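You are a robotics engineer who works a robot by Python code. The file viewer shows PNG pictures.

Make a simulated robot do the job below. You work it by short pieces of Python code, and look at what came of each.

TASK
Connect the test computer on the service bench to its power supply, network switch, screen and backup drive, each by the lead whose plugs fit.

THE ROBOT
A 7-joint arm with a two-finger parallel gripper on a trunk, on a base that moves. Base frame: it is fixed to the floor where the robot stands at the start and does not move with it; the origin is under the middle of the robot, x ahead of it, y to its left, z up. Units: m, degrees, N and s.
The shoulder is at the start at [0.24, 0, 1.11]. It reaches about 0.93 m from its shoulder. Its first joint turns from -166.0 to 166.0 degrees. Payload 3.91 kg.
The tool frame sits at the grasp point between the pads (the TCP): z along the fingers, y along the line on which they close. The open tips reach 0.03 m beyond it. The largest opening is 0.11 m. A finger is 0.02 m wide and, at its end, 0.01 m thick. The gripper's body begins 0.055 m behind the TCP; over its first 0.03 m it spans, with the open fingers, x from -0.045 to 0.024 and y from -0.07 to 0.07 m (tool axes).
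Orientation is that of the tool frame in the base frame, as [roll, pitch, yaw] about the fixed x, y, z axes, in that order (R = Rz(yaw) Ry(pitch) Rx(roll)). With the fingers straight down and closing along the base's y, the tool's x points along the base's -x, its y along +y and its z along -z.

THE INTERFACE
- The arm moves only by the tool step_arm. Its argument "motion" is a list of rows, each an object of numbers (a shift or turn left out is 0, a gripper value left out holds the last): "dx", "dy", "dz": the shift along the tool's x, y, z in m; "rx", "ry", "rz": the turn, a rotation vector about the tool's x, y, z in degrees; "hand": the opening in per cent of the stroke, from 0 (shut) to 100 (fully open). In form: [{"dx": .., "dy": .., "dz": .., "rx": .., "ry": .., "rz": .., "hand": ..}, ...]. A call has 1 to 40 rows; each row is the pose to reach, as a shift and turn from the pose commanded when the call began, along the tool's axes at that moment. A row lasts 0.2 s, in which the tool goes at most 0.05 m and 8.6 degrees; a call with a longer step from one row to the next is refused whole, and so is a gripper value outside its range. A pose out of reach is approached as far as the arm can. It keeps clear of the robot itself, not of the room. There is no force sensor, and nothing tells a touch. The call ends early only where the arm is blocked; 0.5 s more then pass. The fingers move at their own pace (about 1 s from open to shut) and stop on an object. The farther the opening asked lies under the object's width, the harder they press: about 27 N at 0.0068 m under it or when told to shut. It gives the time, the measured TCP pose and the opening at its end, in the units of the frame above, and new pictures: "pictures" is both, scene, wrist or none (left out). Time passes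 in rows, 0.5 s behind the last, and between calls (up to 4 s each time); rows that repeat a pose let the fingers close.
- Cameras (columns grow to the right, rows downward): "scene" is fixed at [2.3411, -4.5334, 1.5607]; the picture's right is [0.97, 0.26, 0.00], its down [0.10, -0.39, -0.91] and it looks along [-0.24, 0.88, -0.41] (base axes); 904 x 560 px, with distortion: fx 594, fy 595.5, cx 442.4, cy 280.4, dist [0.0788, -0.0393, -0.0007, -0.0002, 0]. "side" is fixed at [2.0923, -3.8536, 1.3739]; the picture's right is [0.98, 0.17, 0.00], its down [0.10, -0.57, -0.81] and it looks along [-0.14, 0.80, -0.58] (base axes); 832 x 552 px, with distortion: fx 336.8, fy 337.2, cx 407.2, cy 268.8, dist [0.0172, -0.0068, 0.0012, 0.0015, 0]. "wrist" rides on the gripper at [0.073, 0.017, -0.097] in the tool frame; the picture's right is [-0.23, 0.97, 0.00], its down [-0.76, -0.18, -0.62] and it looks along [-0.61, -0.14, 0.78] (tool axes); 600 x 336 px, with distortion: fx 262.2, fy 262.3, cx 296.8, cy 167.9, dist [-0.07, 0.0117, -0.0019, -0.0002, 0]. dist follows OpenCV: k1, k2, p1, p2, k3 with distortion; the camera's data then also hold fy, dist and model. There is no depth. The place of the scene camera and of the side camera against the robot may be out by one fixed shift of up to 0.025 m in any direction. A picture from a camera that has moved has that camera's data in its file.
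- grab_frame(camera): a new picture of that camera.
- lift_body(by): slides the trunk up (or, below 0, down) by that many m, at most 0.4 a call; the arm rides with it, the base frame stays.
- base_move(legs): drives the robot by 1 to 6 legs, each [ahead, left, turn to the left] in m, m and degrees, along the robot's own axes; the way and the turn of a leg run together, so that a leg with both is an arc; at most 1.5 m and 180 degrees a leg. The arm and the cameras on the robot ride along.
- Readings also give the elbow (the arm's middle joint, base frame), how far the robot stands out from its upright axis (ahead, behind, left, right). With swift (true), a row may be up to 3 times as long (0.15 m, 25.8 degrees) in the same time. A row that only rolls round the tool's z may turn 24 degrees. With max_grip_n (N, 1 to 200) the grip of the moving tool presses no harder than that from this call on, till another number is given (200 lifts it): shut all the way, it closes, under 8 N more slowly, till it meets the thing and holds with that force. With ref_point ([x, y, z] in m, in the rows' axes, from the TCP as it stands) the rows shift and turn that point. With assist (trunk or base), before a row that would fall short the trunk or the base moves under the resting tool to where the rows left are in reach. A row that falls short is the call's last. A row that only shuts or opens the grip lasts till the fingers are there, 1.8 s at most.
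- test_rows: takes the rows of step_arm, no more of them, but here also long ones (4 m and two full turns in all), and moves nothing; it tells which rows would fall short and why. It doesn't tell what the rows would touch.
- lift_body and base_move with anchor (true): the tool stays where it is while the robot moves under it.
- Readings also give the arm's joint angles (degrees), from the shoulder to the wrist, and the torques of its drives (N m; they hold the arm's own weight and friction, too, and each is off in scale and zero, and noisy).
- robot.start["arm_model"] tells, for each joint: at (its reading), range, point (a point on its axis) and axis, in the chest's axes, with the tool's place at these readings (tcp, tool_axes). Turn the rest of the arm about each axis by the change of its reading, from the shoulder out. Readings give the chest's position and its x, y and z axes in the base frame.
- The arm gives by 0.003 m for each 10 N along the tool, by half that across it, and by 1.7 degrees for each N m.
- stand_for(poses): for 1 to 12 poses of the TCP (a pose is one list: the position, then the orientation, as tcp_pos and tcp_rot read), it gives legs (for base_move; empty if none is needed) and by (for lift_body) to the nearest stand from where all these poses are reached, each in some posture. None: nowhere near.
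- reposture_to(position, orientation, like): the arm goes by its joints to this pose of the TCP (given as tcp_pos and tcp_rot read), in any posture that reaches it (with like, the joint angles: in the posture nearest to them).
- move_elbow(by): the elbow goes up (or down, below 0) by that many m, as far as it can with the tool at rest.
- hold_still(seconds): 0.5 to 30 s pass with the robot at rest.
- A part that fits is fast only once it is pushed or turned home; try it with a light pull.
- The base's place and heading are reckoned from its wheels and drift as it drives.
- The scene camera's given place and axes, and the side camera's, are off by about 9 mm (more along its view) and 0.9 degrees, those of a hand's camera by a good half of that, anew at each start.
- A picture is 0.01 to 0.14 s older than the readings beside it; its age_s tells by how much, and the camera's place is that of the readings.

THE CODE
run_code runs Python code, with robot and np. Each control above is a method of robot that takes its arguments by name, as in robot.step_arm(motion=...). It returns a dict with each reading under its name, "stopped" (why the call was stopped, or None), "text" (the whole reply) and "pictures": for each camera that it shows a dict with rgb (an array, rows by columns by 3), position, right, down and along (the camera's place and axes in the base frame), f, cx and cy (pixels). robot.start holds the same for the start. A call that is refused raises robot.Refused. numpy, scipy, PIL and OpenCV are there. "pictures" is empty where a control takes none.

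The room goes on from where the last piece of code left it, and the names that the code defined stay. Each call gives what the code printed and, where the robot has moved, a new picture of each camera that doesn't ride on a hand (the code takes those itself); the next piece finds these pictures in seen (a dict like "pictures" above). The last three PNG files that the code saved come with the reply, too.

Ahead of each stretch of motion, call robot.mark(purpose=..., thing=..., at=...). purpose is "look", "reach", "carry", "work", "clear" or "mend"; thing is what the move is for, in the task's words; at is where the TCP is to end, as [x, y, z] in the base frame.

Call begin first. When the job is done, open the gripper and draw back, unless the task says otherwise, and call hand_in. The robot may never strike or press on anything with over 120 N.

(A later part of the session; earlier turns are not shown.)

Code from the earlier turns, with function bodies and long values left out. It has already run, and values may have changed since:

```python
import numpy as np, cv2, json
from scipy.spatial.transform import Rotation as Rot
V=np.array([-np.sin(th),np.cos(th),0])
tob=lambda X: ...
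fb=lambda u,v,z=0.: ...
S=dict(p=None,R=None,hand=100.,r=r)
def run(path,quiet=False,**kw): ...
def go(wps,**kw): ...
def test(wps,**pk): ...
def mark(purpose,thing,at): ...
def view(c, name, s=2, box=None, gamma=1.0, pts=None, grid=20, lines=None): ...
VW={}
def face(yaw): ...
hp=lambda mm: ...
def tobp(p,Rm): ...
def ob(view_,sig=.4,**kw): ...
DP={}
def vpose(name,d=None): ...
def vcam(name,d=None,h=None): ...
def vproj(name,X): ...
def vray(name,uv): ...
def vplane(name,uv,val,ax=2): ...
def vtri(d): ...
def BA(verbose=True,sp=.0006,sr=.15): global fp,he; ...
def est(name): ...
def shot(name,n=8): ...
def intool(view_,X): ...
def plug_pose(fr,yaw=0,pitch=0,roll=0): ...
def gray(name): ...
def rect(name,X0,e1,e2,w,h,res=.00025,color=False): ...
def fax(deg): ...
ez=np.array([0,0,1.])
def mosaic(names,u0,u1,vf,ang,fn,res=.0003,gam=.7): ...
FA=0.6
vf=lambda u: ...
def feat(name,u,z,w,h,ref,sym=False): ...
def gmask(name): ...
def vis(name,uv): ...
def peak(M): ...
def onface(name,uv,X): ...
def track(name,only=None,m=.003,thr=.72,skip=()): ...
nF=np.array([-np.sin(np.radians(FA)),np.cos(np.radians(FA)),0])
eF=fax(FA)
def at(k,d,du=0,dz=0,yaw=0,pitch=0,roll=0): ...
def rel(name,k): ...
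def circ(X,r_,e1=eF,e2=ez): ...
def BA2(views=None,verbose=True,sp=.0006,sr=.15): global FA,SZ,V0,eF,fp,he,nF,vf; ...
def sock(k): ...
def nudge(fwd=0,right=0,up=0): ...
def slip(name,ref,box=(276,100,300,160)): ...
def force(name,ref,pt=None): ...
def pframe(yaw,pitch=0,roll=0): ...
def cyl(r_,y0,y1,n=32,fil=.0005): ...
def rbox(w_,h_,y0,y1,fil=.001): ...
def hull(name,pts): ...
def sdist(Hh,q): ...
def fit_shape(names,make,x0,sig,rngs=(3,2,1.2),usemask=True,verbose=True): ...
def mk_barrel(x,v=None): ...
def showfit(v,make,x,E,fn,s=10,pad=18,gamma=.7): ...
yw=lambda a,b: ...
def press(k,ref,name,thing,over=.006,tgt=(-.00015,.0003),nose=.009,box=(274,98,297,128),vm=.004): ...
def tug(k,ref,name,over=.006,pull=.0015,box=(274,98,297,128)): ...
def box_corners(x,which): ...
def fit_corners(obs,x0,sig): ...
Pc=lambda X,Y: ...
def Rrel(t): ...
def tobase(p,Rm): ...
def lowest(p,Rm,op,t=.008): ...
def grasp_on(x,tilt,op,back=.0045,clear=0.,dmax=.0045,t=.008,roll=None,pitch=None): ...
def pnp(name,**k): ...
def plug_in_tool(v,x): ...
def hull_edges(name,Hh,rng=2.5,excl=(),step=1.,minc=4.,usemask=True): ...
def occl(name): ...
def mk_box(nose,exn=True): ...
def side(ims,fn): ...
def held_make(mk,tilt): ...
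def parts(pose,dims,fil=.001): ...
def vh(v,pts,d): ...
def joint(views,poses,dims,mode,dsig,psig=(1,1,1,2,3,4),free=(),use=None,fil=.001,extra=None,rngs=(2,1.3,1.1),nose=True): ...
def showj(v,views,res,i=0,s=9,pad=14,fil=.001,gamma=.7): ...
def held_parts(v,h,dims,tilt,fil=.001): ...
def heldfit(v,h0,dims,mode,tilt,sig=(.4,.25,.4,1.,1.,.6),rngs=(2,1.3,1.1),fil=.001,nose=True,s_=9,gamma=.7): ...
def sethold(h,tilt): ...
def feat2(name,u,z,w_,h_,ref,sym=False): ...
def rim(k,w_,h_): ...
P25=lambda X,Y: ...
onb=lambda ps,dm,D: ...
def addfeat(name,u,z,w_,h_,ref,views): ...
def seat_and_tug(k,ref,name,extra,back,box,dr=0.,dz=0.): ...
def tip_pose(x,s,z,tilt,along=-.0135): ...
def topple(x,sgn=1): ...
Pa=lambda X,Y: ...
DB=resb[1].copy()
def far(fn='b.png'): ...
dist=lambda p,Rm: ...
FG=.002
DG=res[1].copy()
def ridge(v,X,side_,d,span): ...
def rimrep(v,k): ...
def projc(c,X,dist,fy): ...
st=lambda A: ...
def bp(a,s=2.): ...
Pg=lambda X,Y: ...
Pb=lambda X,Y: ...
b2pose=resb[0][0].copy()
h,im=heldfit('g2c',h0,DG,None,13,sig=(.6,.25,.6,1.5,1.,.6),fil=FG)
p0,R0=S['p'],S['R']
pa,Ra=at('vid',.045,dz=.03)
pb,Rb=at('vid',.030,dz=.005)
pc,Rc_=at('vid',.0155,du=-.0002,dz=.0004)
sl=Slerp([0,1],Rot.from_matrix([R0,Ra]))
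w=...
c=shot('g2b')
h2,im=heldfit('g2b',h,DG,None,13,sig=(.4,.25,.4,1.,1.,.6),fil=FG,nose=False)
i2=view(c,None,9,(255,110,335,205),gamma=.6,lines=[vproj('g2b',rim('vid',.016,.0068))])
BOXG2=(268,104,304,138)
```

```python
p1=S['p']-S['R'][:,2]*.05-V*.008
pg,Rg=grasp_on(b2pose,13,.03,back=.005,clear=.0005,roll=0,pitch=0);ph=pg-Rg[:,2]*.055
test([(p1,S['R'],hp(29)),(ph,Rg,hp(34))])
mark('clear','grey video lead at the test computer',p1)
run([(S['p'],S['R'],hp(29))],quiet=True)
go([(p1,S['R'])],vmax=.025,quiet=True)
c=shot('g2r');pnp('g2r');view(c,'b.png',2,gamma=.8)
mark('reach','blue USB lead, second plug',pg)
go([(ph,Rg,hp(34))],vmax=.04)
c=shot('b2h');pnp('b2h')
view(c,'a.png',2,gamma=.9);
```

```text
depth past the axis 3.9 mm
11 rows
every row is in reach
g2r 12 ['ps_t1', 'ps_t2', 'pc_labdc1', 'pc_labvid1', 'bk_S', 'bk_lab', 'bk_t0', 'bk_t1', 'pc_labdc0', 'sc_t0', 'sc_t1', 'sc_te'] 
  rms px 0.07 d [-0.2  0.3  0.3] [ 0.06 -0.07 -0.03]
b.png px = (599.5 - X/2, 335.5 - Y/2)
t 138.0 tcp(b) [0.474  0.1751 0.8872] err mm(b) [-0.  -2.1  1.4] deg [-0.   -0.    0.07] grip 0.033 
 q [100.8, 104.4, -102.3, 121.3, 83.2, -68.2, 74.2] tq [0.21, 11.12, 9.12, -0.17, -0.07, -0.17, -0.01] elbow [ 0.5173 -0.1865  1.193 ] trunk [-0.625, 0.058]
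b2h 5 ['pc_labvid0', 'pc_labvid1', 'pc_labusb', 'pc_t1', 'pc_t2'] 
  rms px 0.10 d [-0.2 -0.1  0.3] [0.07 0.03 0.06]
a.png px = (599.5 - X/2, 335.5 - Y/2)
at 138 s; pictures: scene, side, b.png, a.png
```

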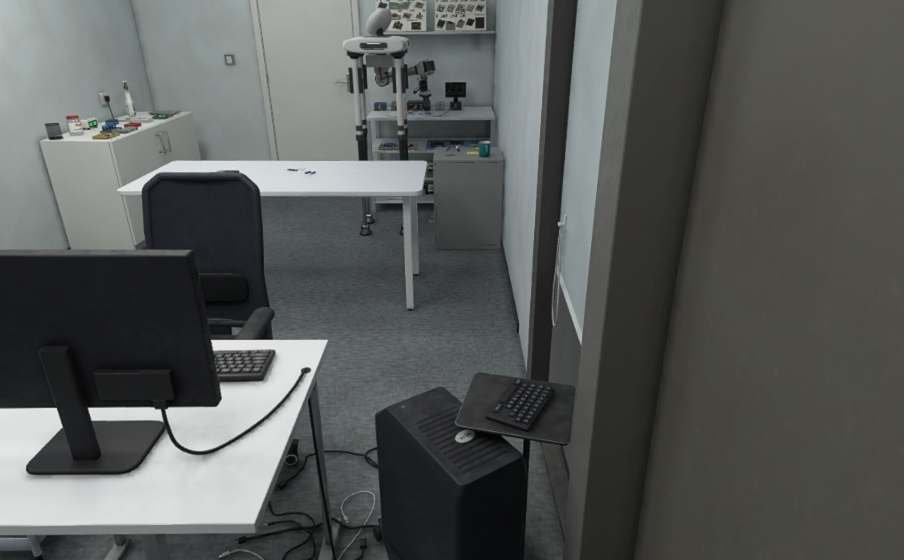

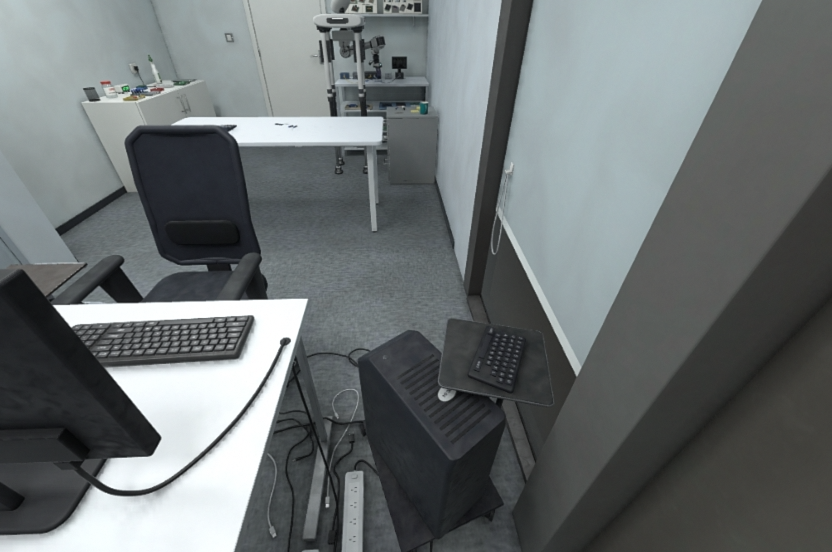

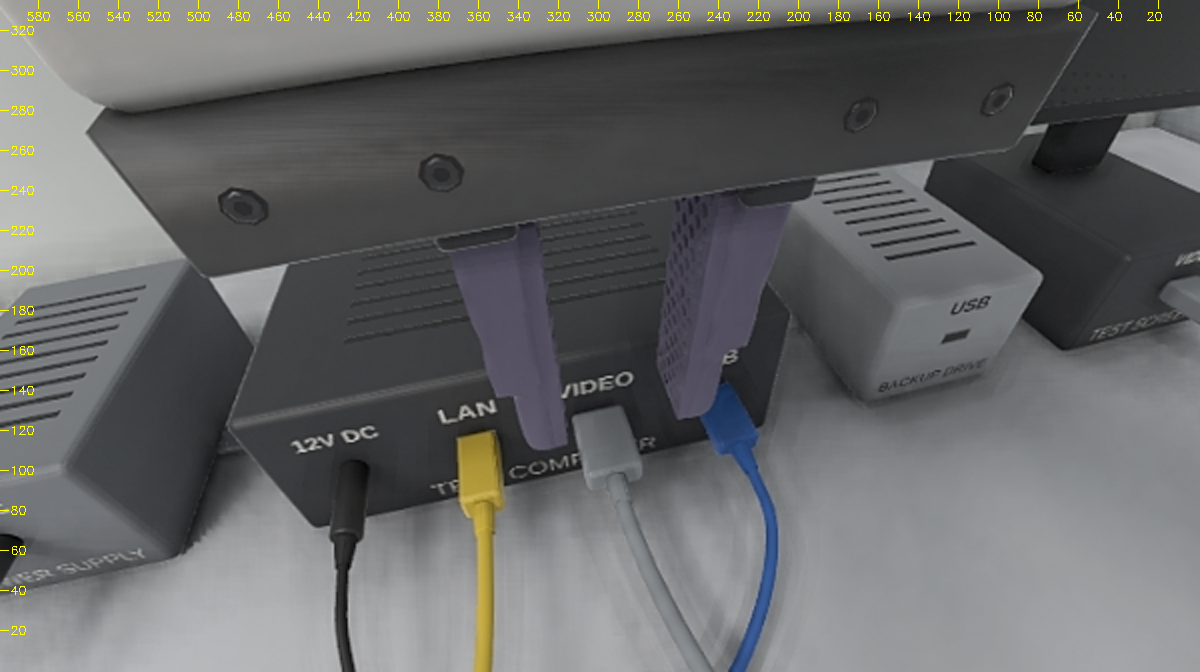

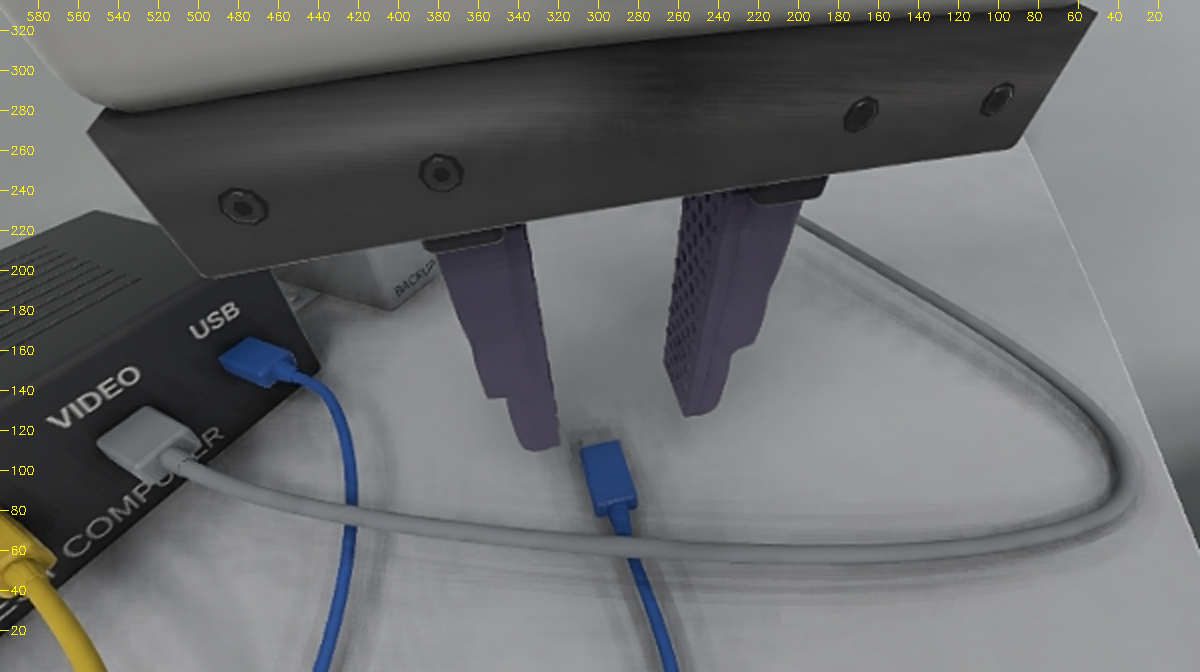

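```python
resb=joint(['b2h'],[b2pose],DB,'b',[.1]*6,psig=(2,2,2,3,4,8),extra=onb,rngs=(3,2,1.3,1.1))
i1=showj('b2h',['b2h'],resb,s=10);xb=resb[0][0]
for z in (.803,.812,.82):
    X=vplane('b2h',(287,61),z);print('grey cable behind the front by',((xb[:3]*1e-3-X)@np.r_[-np.sin(np.radians(xb[3])),np.cos(np.radians(xb[3])),0]*1e3).round(1))
sv=sock('vid')*1e3
rg=joint(['g2r','b2h'],[np.r_[sv,FA,0,0]],DG,None,[.1]*6,psig=(1,1.5,1,1,2,2),fil=FG,nose=False)
print('grey at PC: right, short, up',[(np.array(rg[0][0][:3])-sv)@a for a in (eF,-nF,ez)])
side([i1,showj('b2h',['g2r','b2h'],rg,s=8,fil=FG)],'b.png')
view(VW['b2h'],'a.png',8,(440,80,570,190),gamma=.6);
```

```text
pose [499.08 198.82 804.09 -50.34   0.18   0.38] +- [0.18 0.12 0.29 0.23 0.58 0.97]
dims [15.18  7.79 26.68 12.    4.84  8.51] +- [0.08 0.09 0.1  0.09 0.1  0.09] views []
None px = (322.5 - X/10, 135.5 - Y/10)
grey cable behind the front by 41.6
grey cable behind the front by 46.5
grey cable behind the front by 50.8
pose [414.62 345.97 835.59   1.17   2.01   0.61] +- [0.06 0.19 0.21 0.21 0.57 0.55]
dims [19.79 11.29 27.51 13.95  4.84  8.37] +- [0.06 0.09 0.09 0.1  0.1  0.1 ] views []
grey at PC: right, short, up [np.float64(-0.2794252397694214), np.float64(0.581549294115364), np.float64(0.17576646308179988)]
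None px = (565.5 - X/8, 145.5 - Y/8)
a.png px = (569.5 - X/8, 189.5 - Y/8)
at 138 s; pictures: b.png, a.png
```

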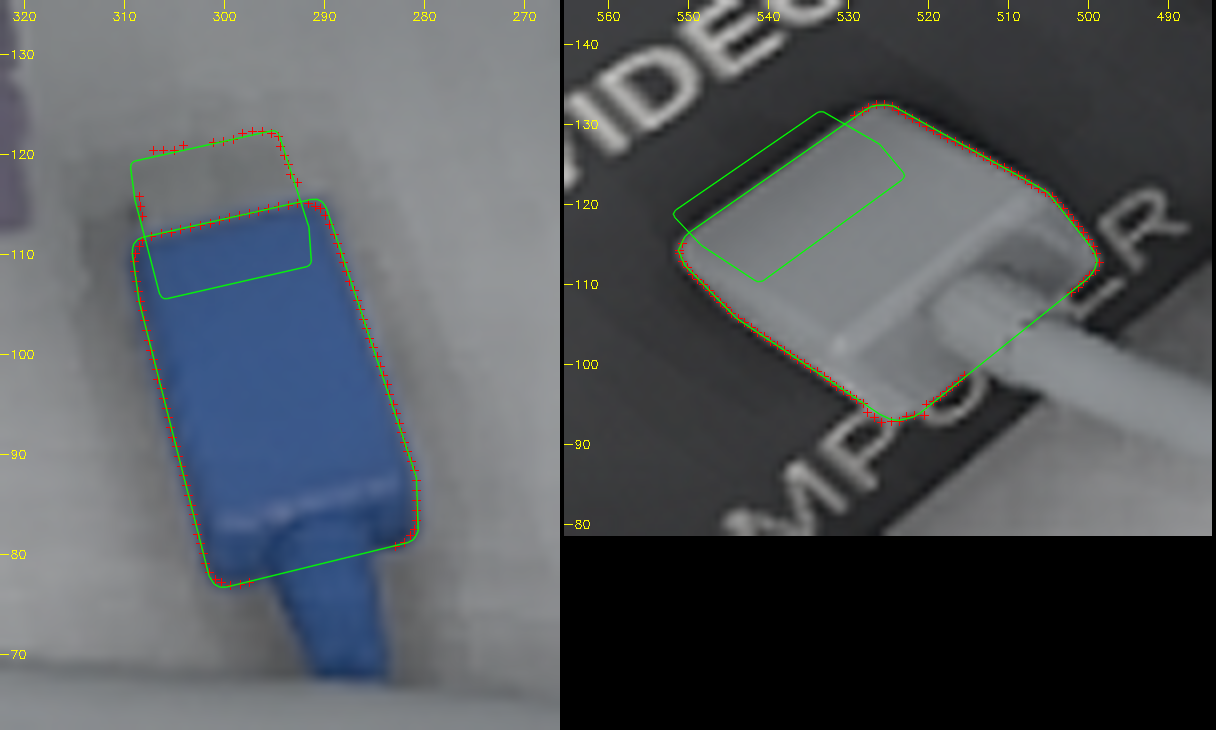

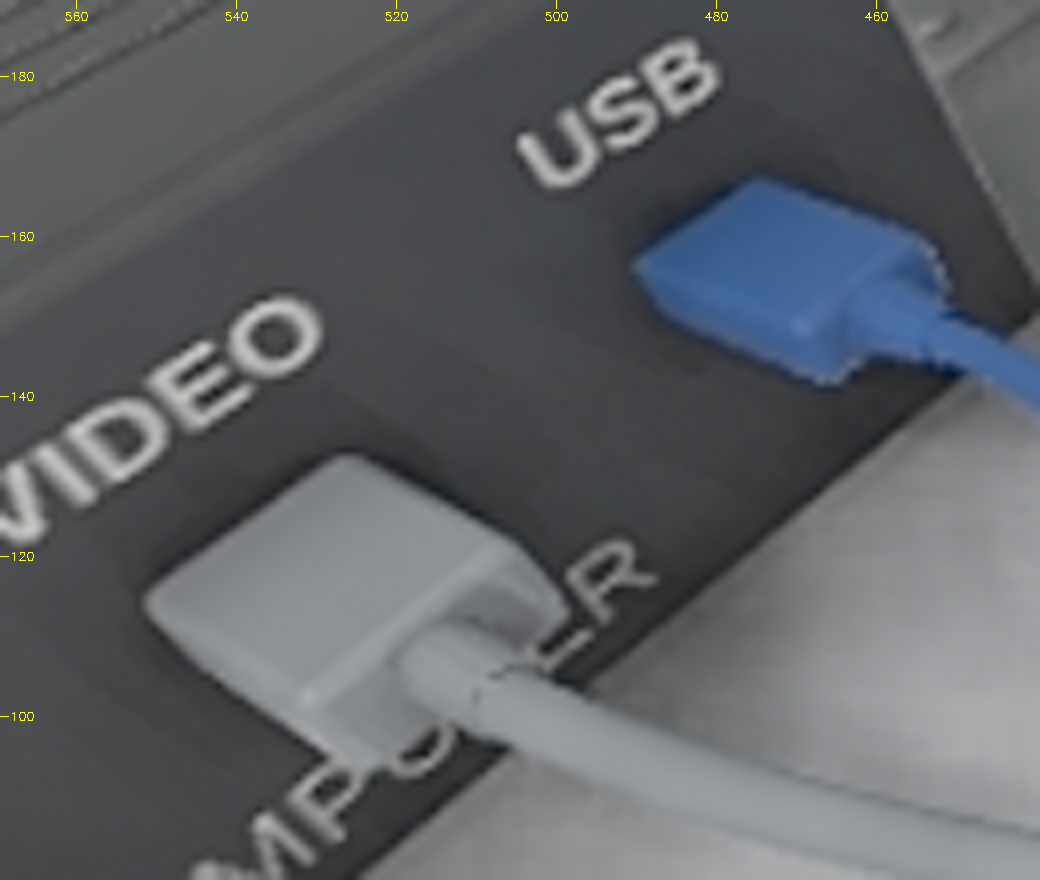

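```python
pg,Rg=grasp_on(xb,13,.028,back=.005,clear=.0005,roll=0,pitch=0)
mark('reach','blue USB lead, second plug',pg)
go([(pg-Rg[:,2]*.022,Rg,hp(28),.025),(pg,Rg,hp(28),.011)])
c=shot('b2g');pnp('b2g')
resb=joint(['b2h','b2g'],[xb],DB,'b',[.1]*6,psig=(1,1,1,2,3,4),extra=onb,free=('b2g',),rngs=(3,2,1.3,1.1))
side([showj(v,['b2h','b2g'],resb,s=8) for v in ['b2h','b2g']],'b.png')
view(c,'a.png',2,gamma=.9);
ps,dm,D,EE=resb
DP['b2g']=D[1].copy()
f,Rtp=plug_in_tool('b2g',ps[0]);ang=Rot.from_matrix(Rrel(13)@Rtp).as_euler('xyz',degrees=True);print(f*1e3,ang)
```

```text
depth past the axis 3.4 mm
t 139.3 tcp(b) [0.4835 0.1855 0.8324] err mm(b) [1.  0.4 0.2] deg [-0.   -0.   -0.22] grip 0.0279 
 q [97.9, 100.0, -108.4, 117.5, 77.2, -65.2, 74.9] tq [0.04, 11.58, 8.67, 0.23, -0.24, 0.11, 0.11] elbow [ 0.5265 -0.1739  1.1605] trunk [-0.625, 0.058]
b2g no labels in view
pose [499.04 198.84 804.12 -50.17   0.18   0.5 ] +- [0.15 0.1  0.21 0.16 0.44 0.6 ]
dims [15.23  7.79 26.67 12.02  4.86  8.52] +- [0.06 0.09 0.09 0.09 0.1  0.09] views [('b2g', array([ 0.7, -0.2,  0.1]))]
None px = (323.5 - X/8, 135.5 - Y/8)
None px = (326.5 - X/8, 179.5 - Y/8)
a.png px = (599.5 - X/2, 335.5 - Y/2)
[-14.0988   1.2367  31.8924] [0.1379 0.5624 0.3635]
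at 139 s; pictures: scene, side, b.png, a.png
```

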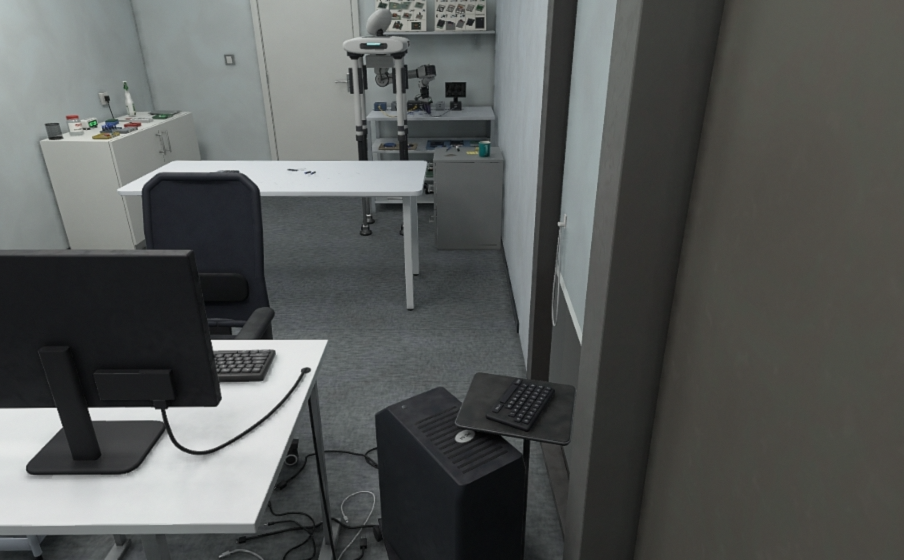

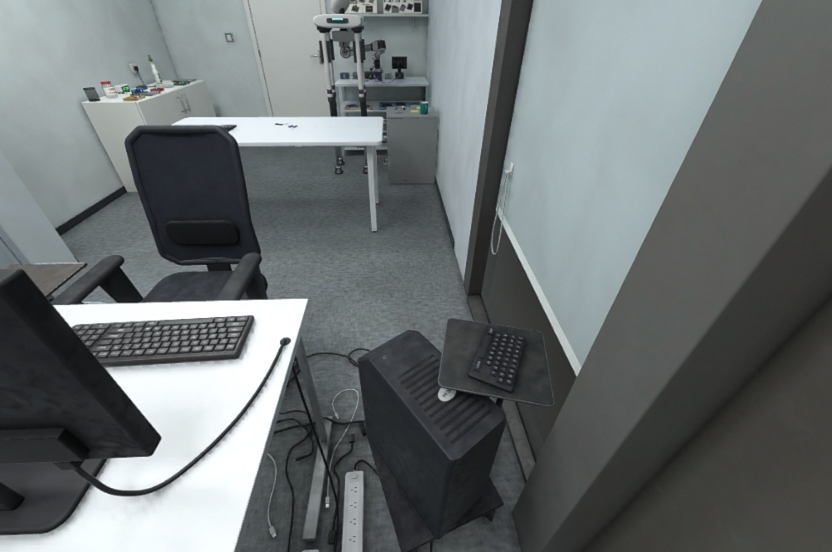

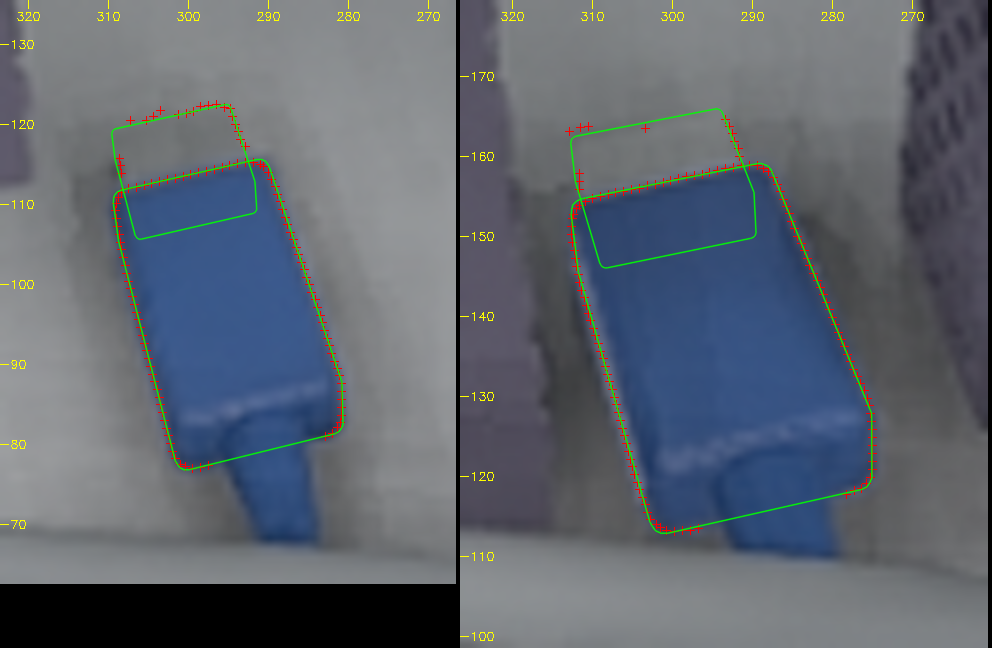

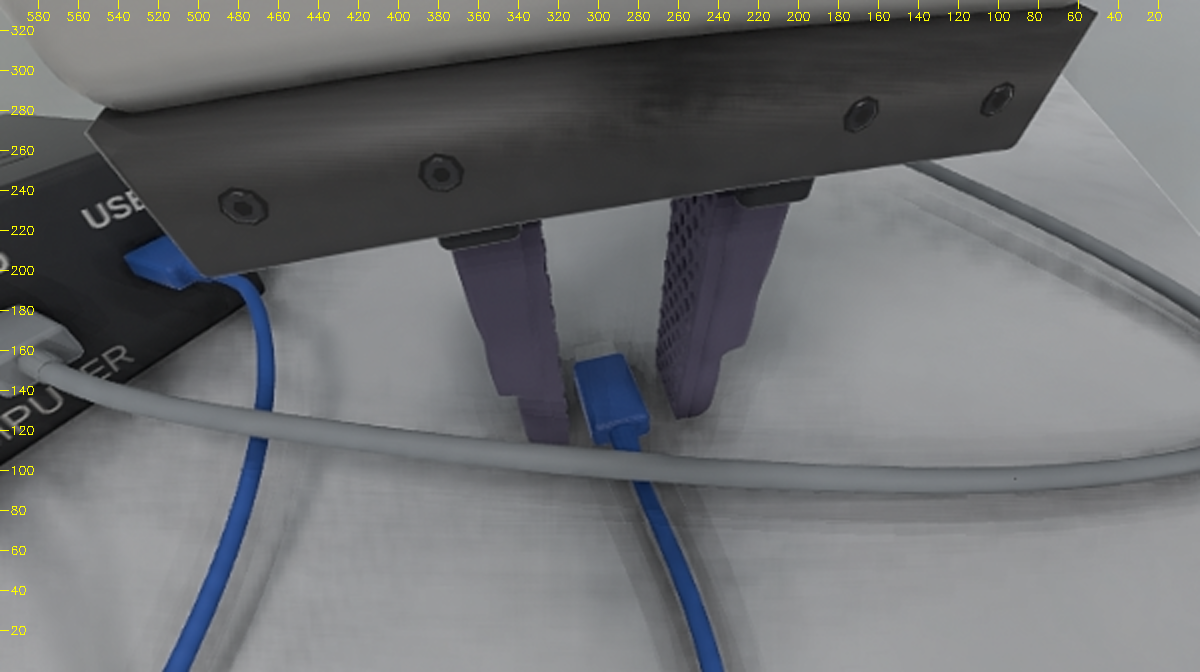

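```python
r=run([(S['p'],S['R'],0.)])
c=shot('b2c');c['held']=True
h0=np.r_[f[0]*1e3,0,f[2]*1e3,ang[0],0,0]
h,im=heldfit('b2c',h0,DB,'b',13,sig=(.4,.25,.4,1.,1.,.6),nose=False)
im.shape
side([im,view(VW['b1c'],None,9,(255,95,330,185),gamma=.7,grid=10)],'a.png')
```

```text
t 140.1 tcp(b) [0.4834 0.1855 0.8325] err mm(b) [0.9 0.4 0.3] deg [-0.   -0.   -0.22] grip 0.0149 
 q [97.9, 100.0, -108.4, 117.5, 77.2, -65.2, 74.9] tq [0.35, 11.68, 9.19, 0.21, -0.19, -0.02, 0.04] elbow [ 0.5265 -0.1739  1.1605] trunk [-0.625, 0.058]
held [-14.33   0.19  31.94   0.05   0.11   0.15] n 69 0
None px = (332.5 - X/9, 187.5 - Y/9)
None px = (329.5 - X/9, 184.5 - Y/9)
at 140 s; pictures: scene, side, a.png
```

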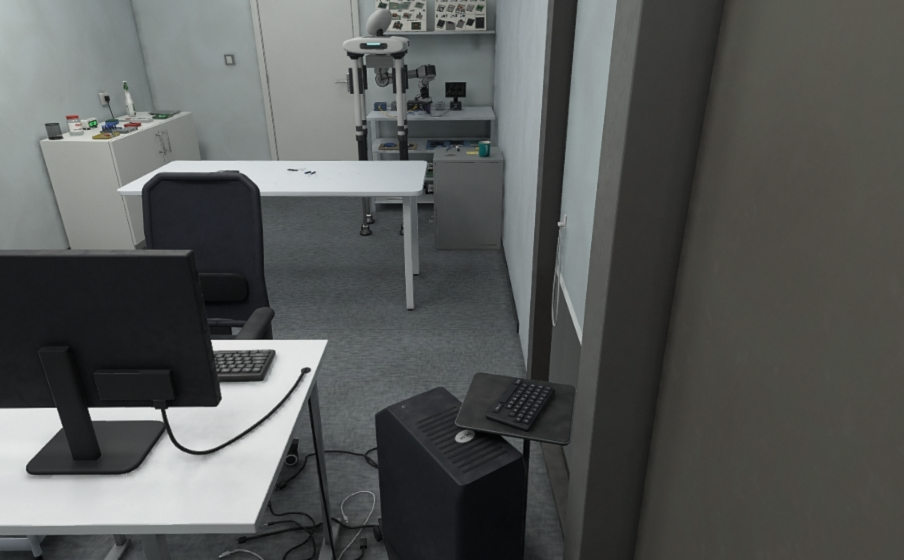

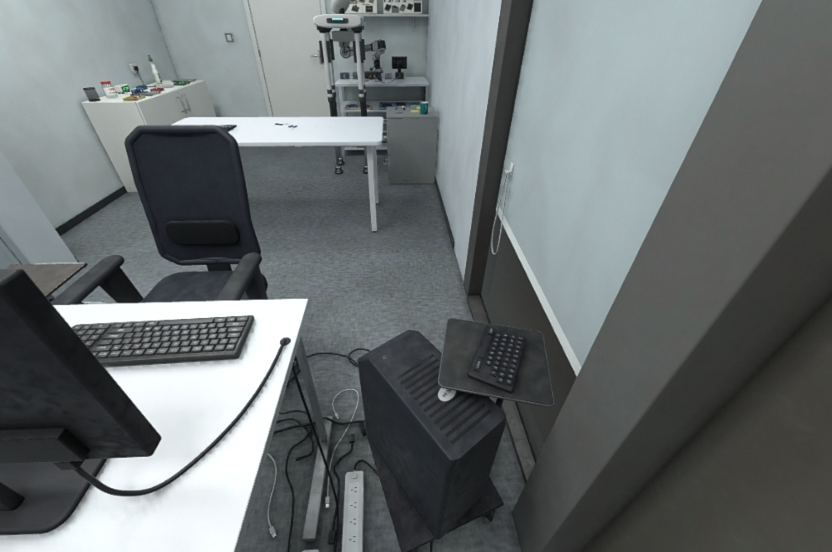

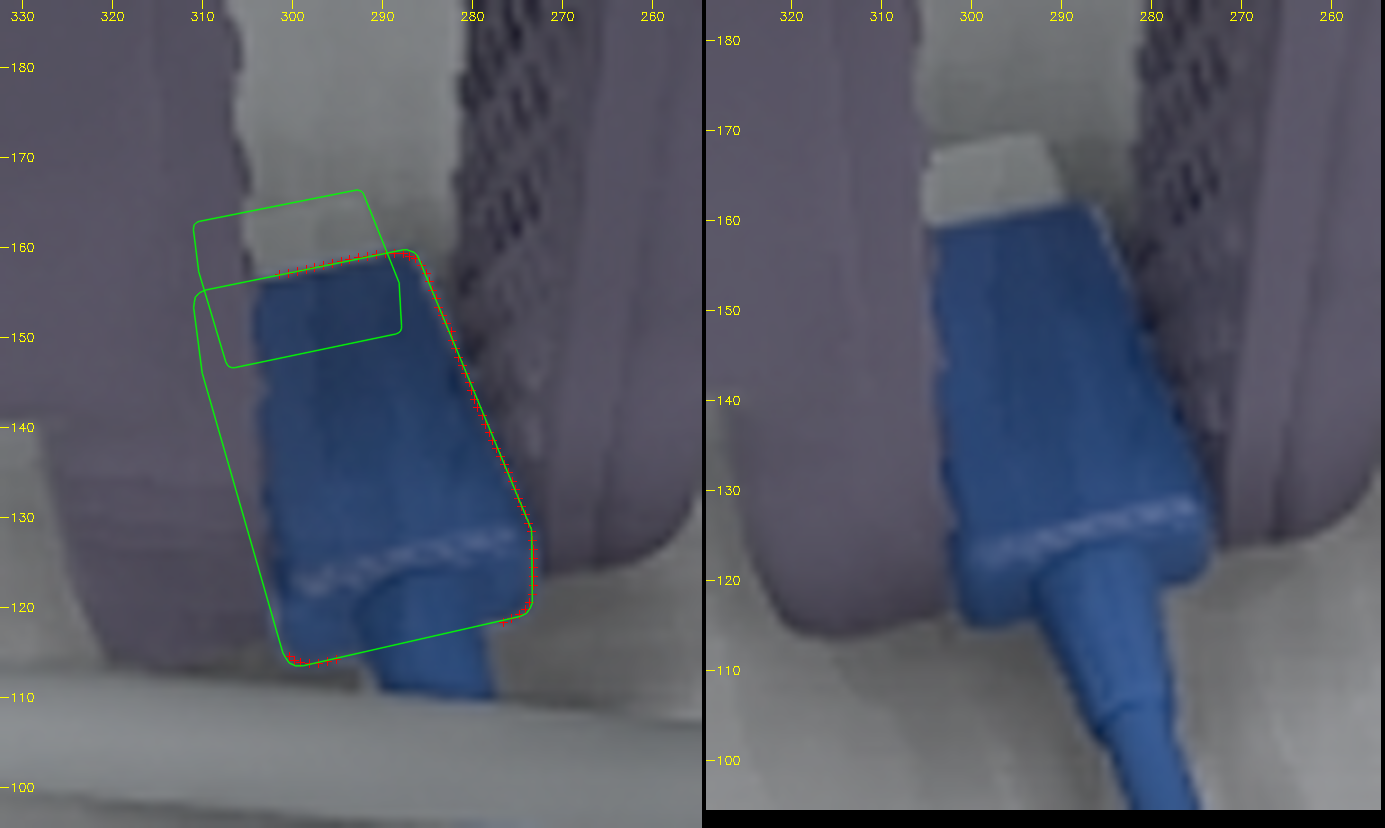

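```python
h[1]=.12;sethold(h,13)
p0,R0=S['p'],S['R']
w=[(*plug_pose(np.array([.510,.208,.813]),-49,0),None,.010),(*plug_pose(np.array([.552,.252,.827]),-27,0),None,.025),(*at('bk',.042,du=-.001,dz=.0005),None,.025),(*at('bk',.0155,du=-.0004,dz=.0004),None,.010)]
print([tob(x[0]).round(3) for x in w],tob(p0))
test(w,vmax=.03)
```

```text
[array([0.494, 0.194, 0.841]), array([0.543, 0.233, 0.855]), array([0.577, 0.285, 0.864]), array([0.577, 0.312, 0.864])] [0.4825 0.1851 0.8322]
14 rows
every row is in reach
at 140 s; pictures: scene, side
```

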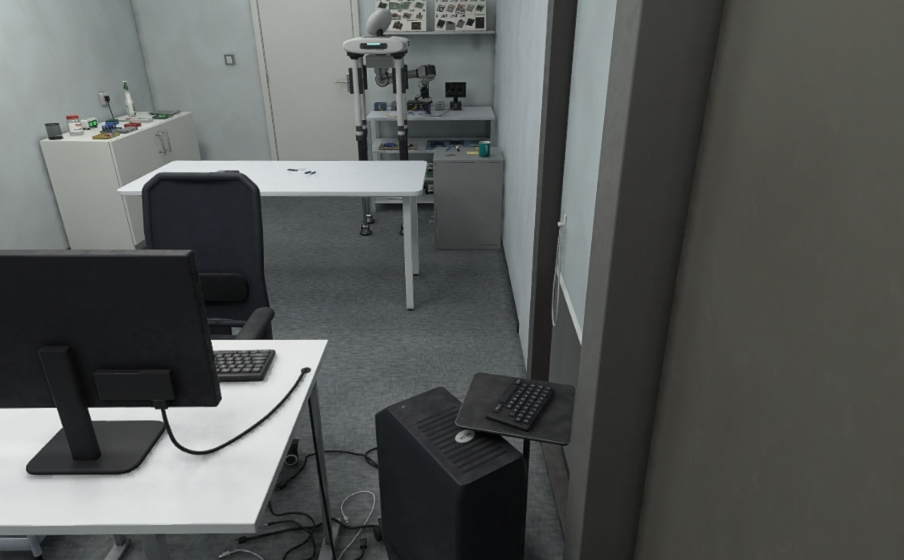

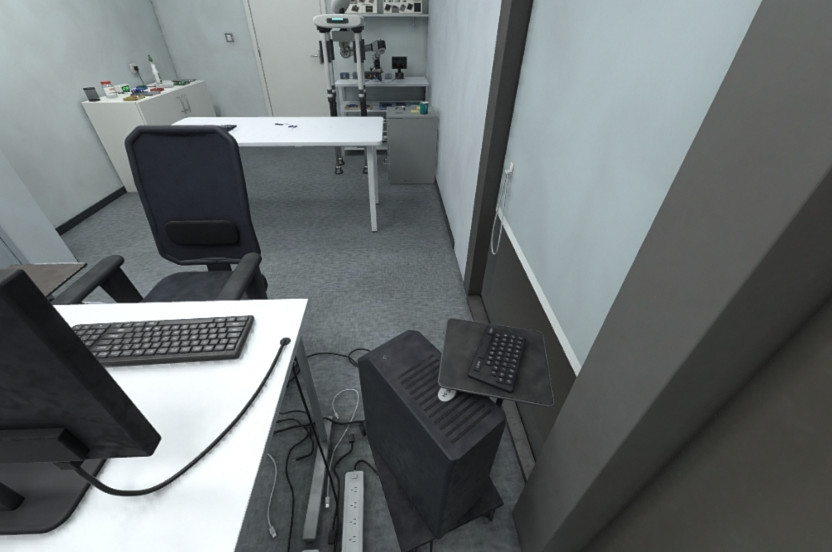

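```python
mark('carry','blue USB lead, second plug, to the backup drive',w[-1][0])
go(w,vmax=.03)
c=shot('b2b');c['held']=True;pnp('b2b')
h2,im=heldfit('b2b',h,DB,'b',13,sig=(.4,.25,.4,1.,1.,.6),nose=False)
slip('b2b','b2c',(274,112,300,134));e=rel('b2b','bk')
i2=view(c,None,9,(255,110,335,205),gamma=.7,lines=[vproj('b2b',rim('bk',.014,.0068))])
side([im,i2],'b.png');view(c,'a.png',2,gamma=.8);
```

```text
t 143.2 tcp(b) [0.5774 0.311  0.8649] err mm(b) [ 0.4 -0.8  1.2] deg [ 0.24  0.1  -0.13] grip 0.0149 
 q [84.2, 93.0, -100.7, 79.8, 96.2, -66.9, -4.9] tq [0.51, 14.89, 9.83, 0.02, -0.03, 0.24, 0.04] elbow [ 0.5204 -0.0856  1.1235] trunk [-0.625, 0.058]
b2b 6 ['pc_labvid1', 'pc_labusb', 'sc_t0', 'sc_t1', 'sc_te', 'sc_eo'] 
  rms px 0.07 d [ 0.1 -0.4  0.1] [0.01 0.04 0.03]
held [-14.4    0.32  32.12  -0.03   0.2    0.32] n 68 0
None px = (332.5 - X/9, 187.5 - Y/9)
plug shift in picture px [-0.   -0.2   0.24]
plug vs bk right -0.15 short 16.56 up 1.13 +- [0.22 0.08 0.09] | cmd -0.40 15.50 0.40 | pitch,roll,yaw [ 0.13  0.08 -0.06]
None px = (334.5 - X/9, 204.5 - Y/9)
a.png px = (599.5 - X/2, 335.5 - Y/2)
at 143 s; pictures: scene, side, b.png, a.png
```

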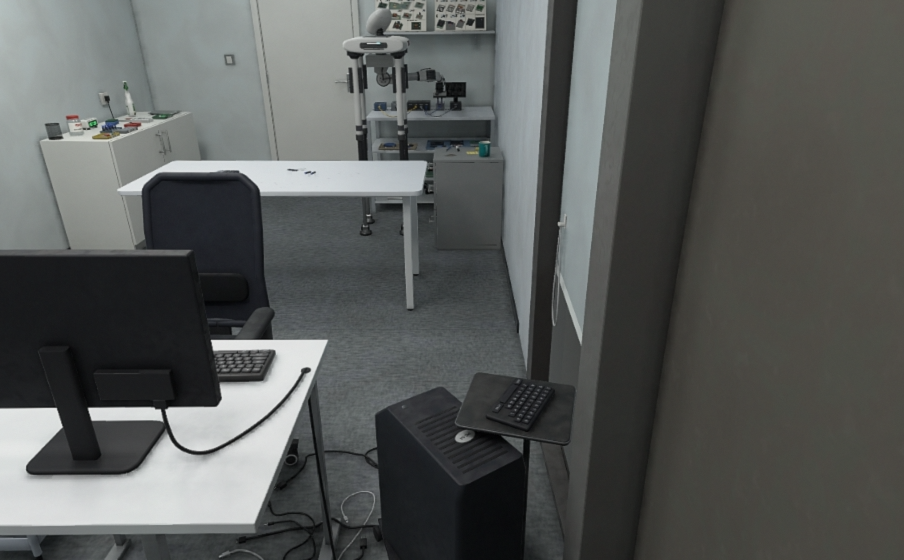

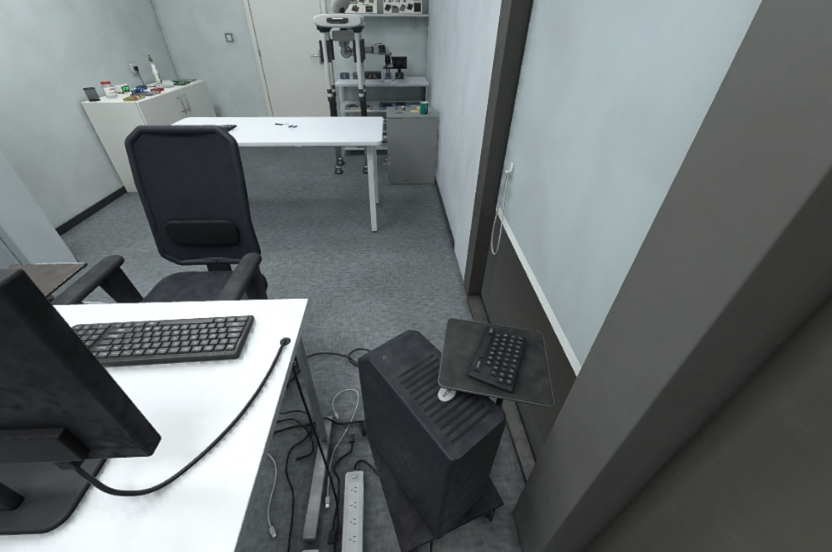

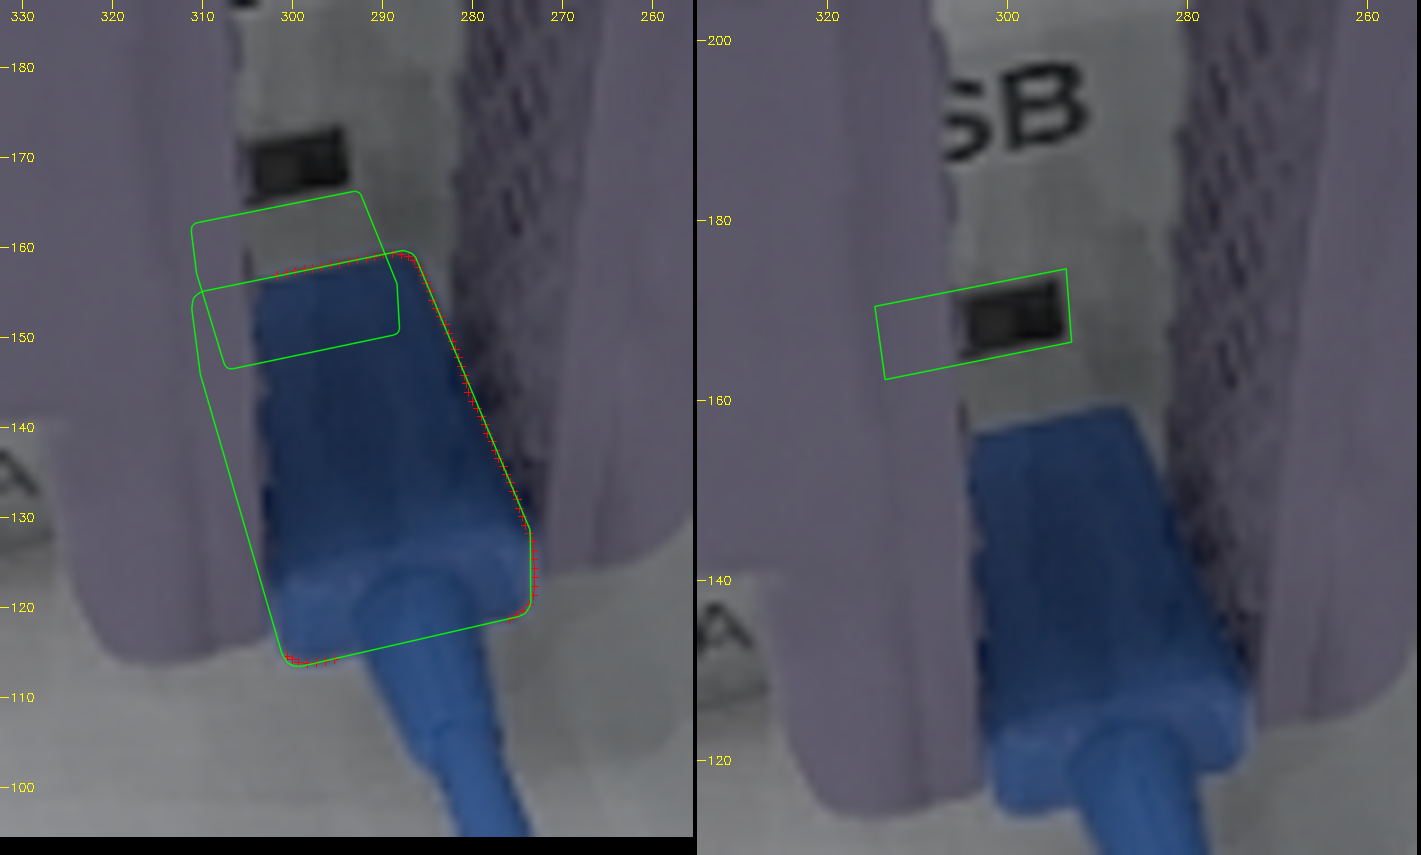

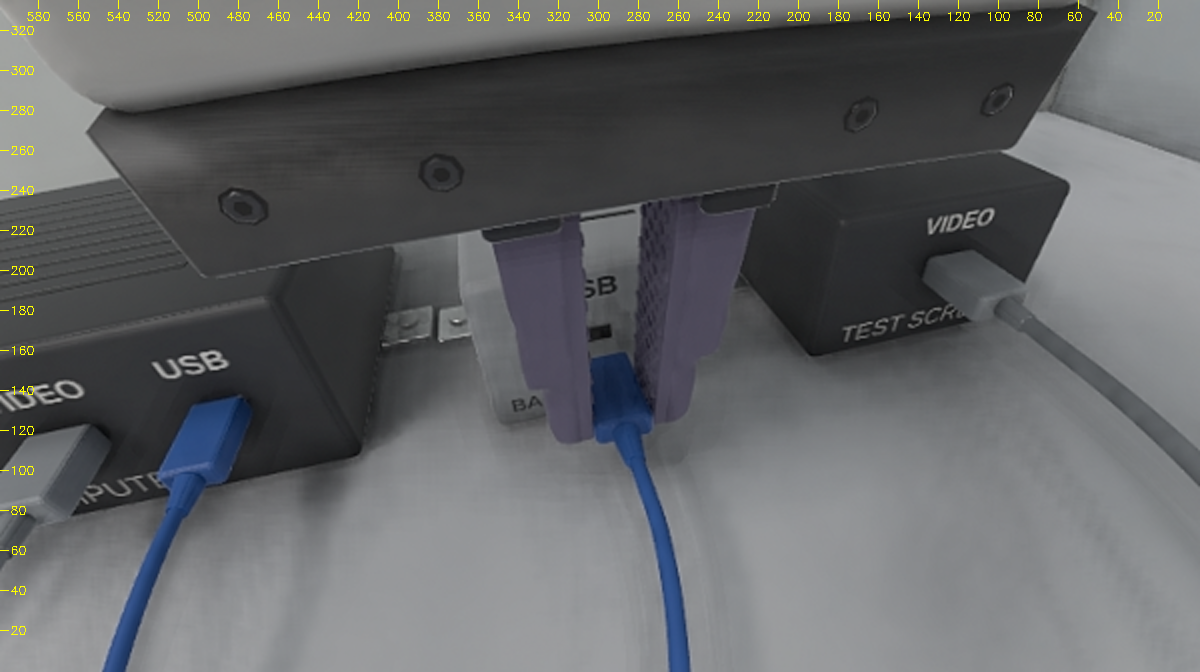

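```python
BOXB2=(274,106,300,134)
e=press('bk','b2b','b2i','blue USB lead into the backup drive',over=.0062,tgt=(-0.00005,.0003),nose=.0088,box=BOXB2,vm=.0035)
VW['b2i']['held']=True
side([view(VW[n],None,9,(262,110,322,205),gamma=.7) for n in ['b2b','b2i','b1i']],'b.png')
```

```text
plug vs bk right -0.15 short 16.56 up 1.13 +- [0.22 0.08 0.09] | cmd -0.40 15.50 0.40 | pitch,roll,yaw [ 0.13  0.08 -0.06]
plug vs bk right 0.01 short 0.63 up 0.16 +- [0.3  0.13 0.1 ] | cmd -0.30 -7.26 -0.43 | pitch,roll,yaw [-0.68  0.24  0.05]
plug shift in picture px [0.06 0.02 0.98]
push N: right 5.1 fwd 26.1 up -6.5 resid [-0.08  1.81 -1.19 -0.34  0.14  0.06  0.  ]
None px = (321.5 - X/9, 204.5 - Y/9)
None px = (321.5 - X/9, 204.5 - Y/9)
None px = (321.5 - X/9, 204.5 - Y/9)
at 145 s; pictures: scene, side, b.png
```

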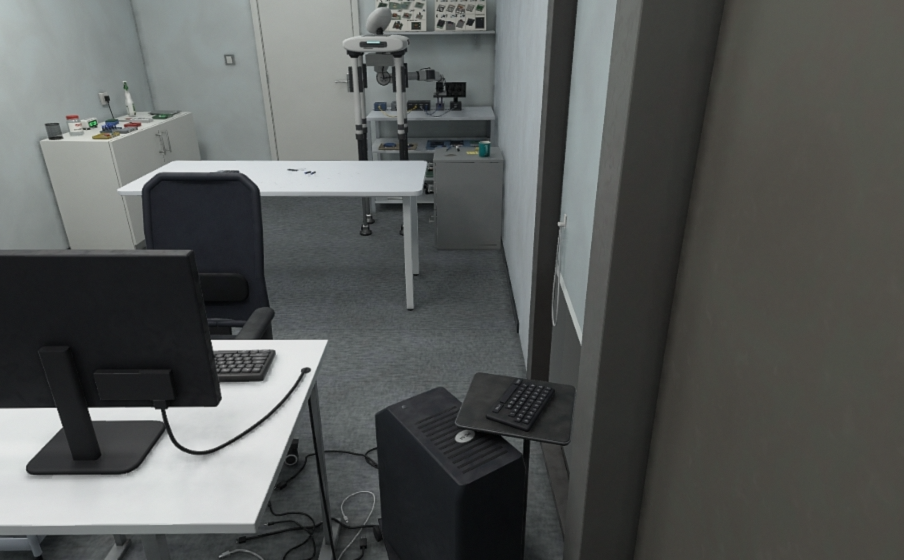

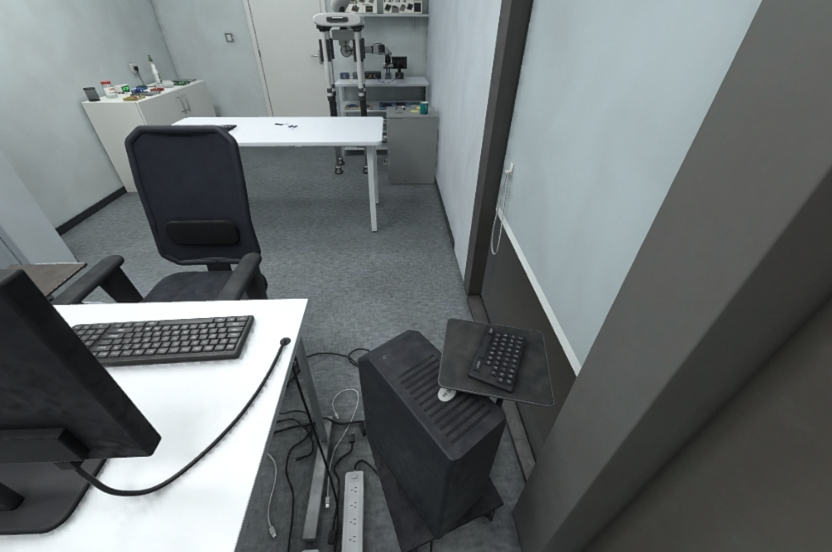

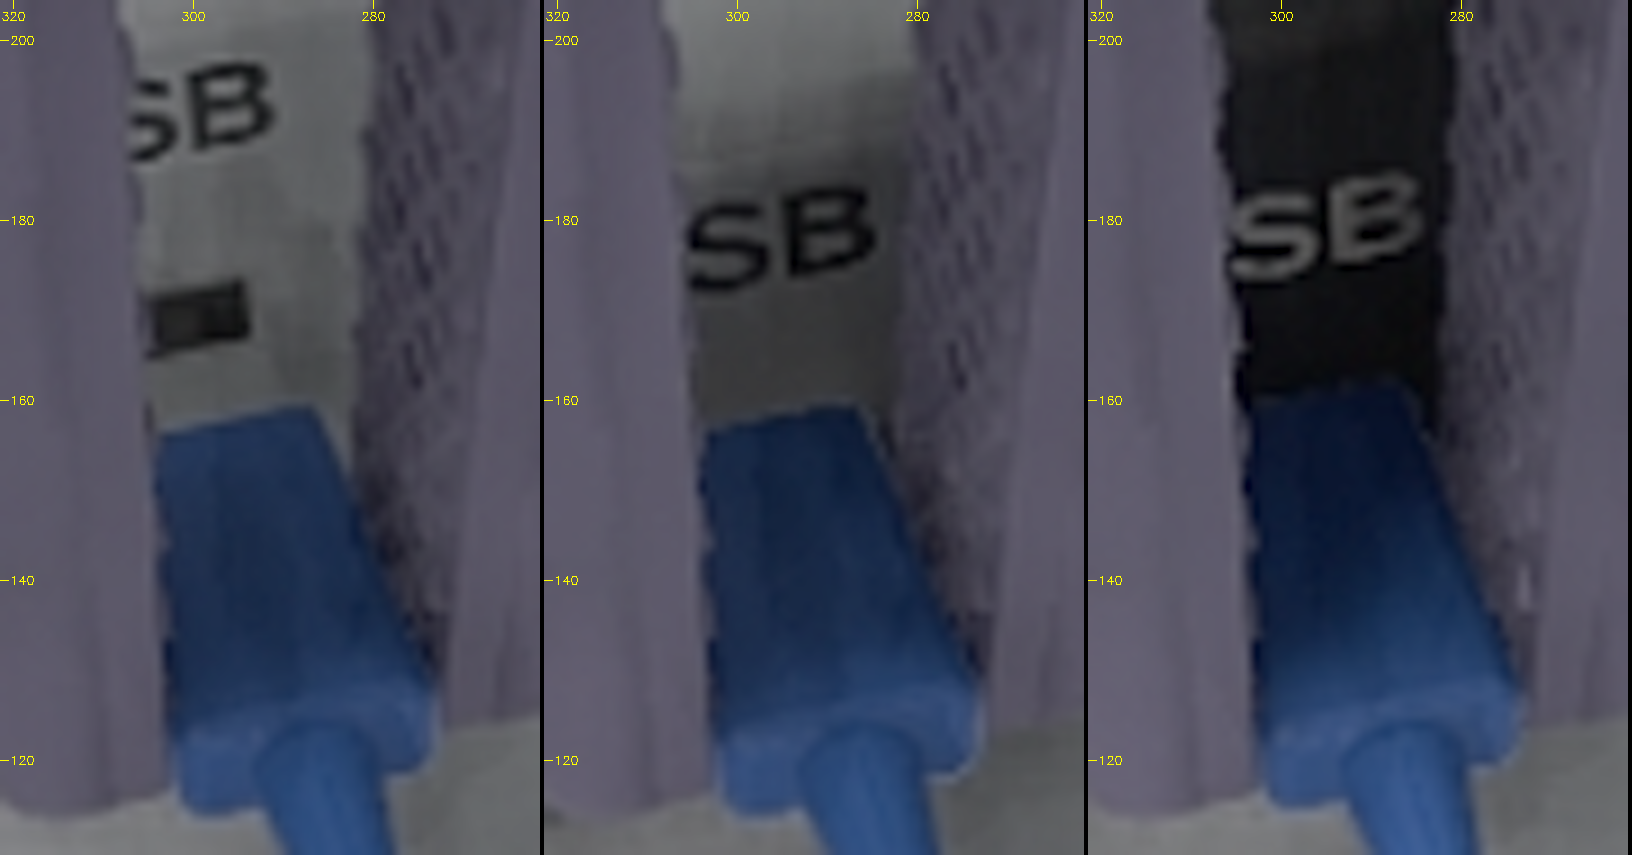

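```python
mark('work','blue USB lead in the backup drive: seat and light pull',at('bk',0)[0])
e=seat_and_tug('bk','b2b','b2m',.002,.0093,BOXB2,dr=0.0,dz=0.0001)
VW['b2m']['held']=True
side([view(VW[n],None,9,(262,110,322,205),gamma=.7) for n in ['b2i','b2m','b1m']],'b.png')
view(VW['b2m'],'a.png',2,gamma=.8);
```

```text
plug vs bk right 0.10 short 0.69 up 0.09 +- [0.29 0.13 0.1 ] | cmd -0.30 2.04 -0.33 | pitch,roll,yaw [ 0.31 -0.15 -0.1 ]
plug shift in picture px [-0.01  0.06  0.97]
push N: right -2.1 fwd -3.3 up -1.0 resid [-1.38  1.06 -0.38 -0.07 -0.04 -0.05  0.08]
None px = (321.5 - X/9, 204.5 - Y/9)
None px = (321.5 - X/9, 204.5 - Y/9)
None px = (321.5 - X/9, 204.5 - Y/9)
a.png px = (599.5 - X/2, 335.5 - Y/2)
at 147 s; pictures: scene, side, b.png, a.png
```

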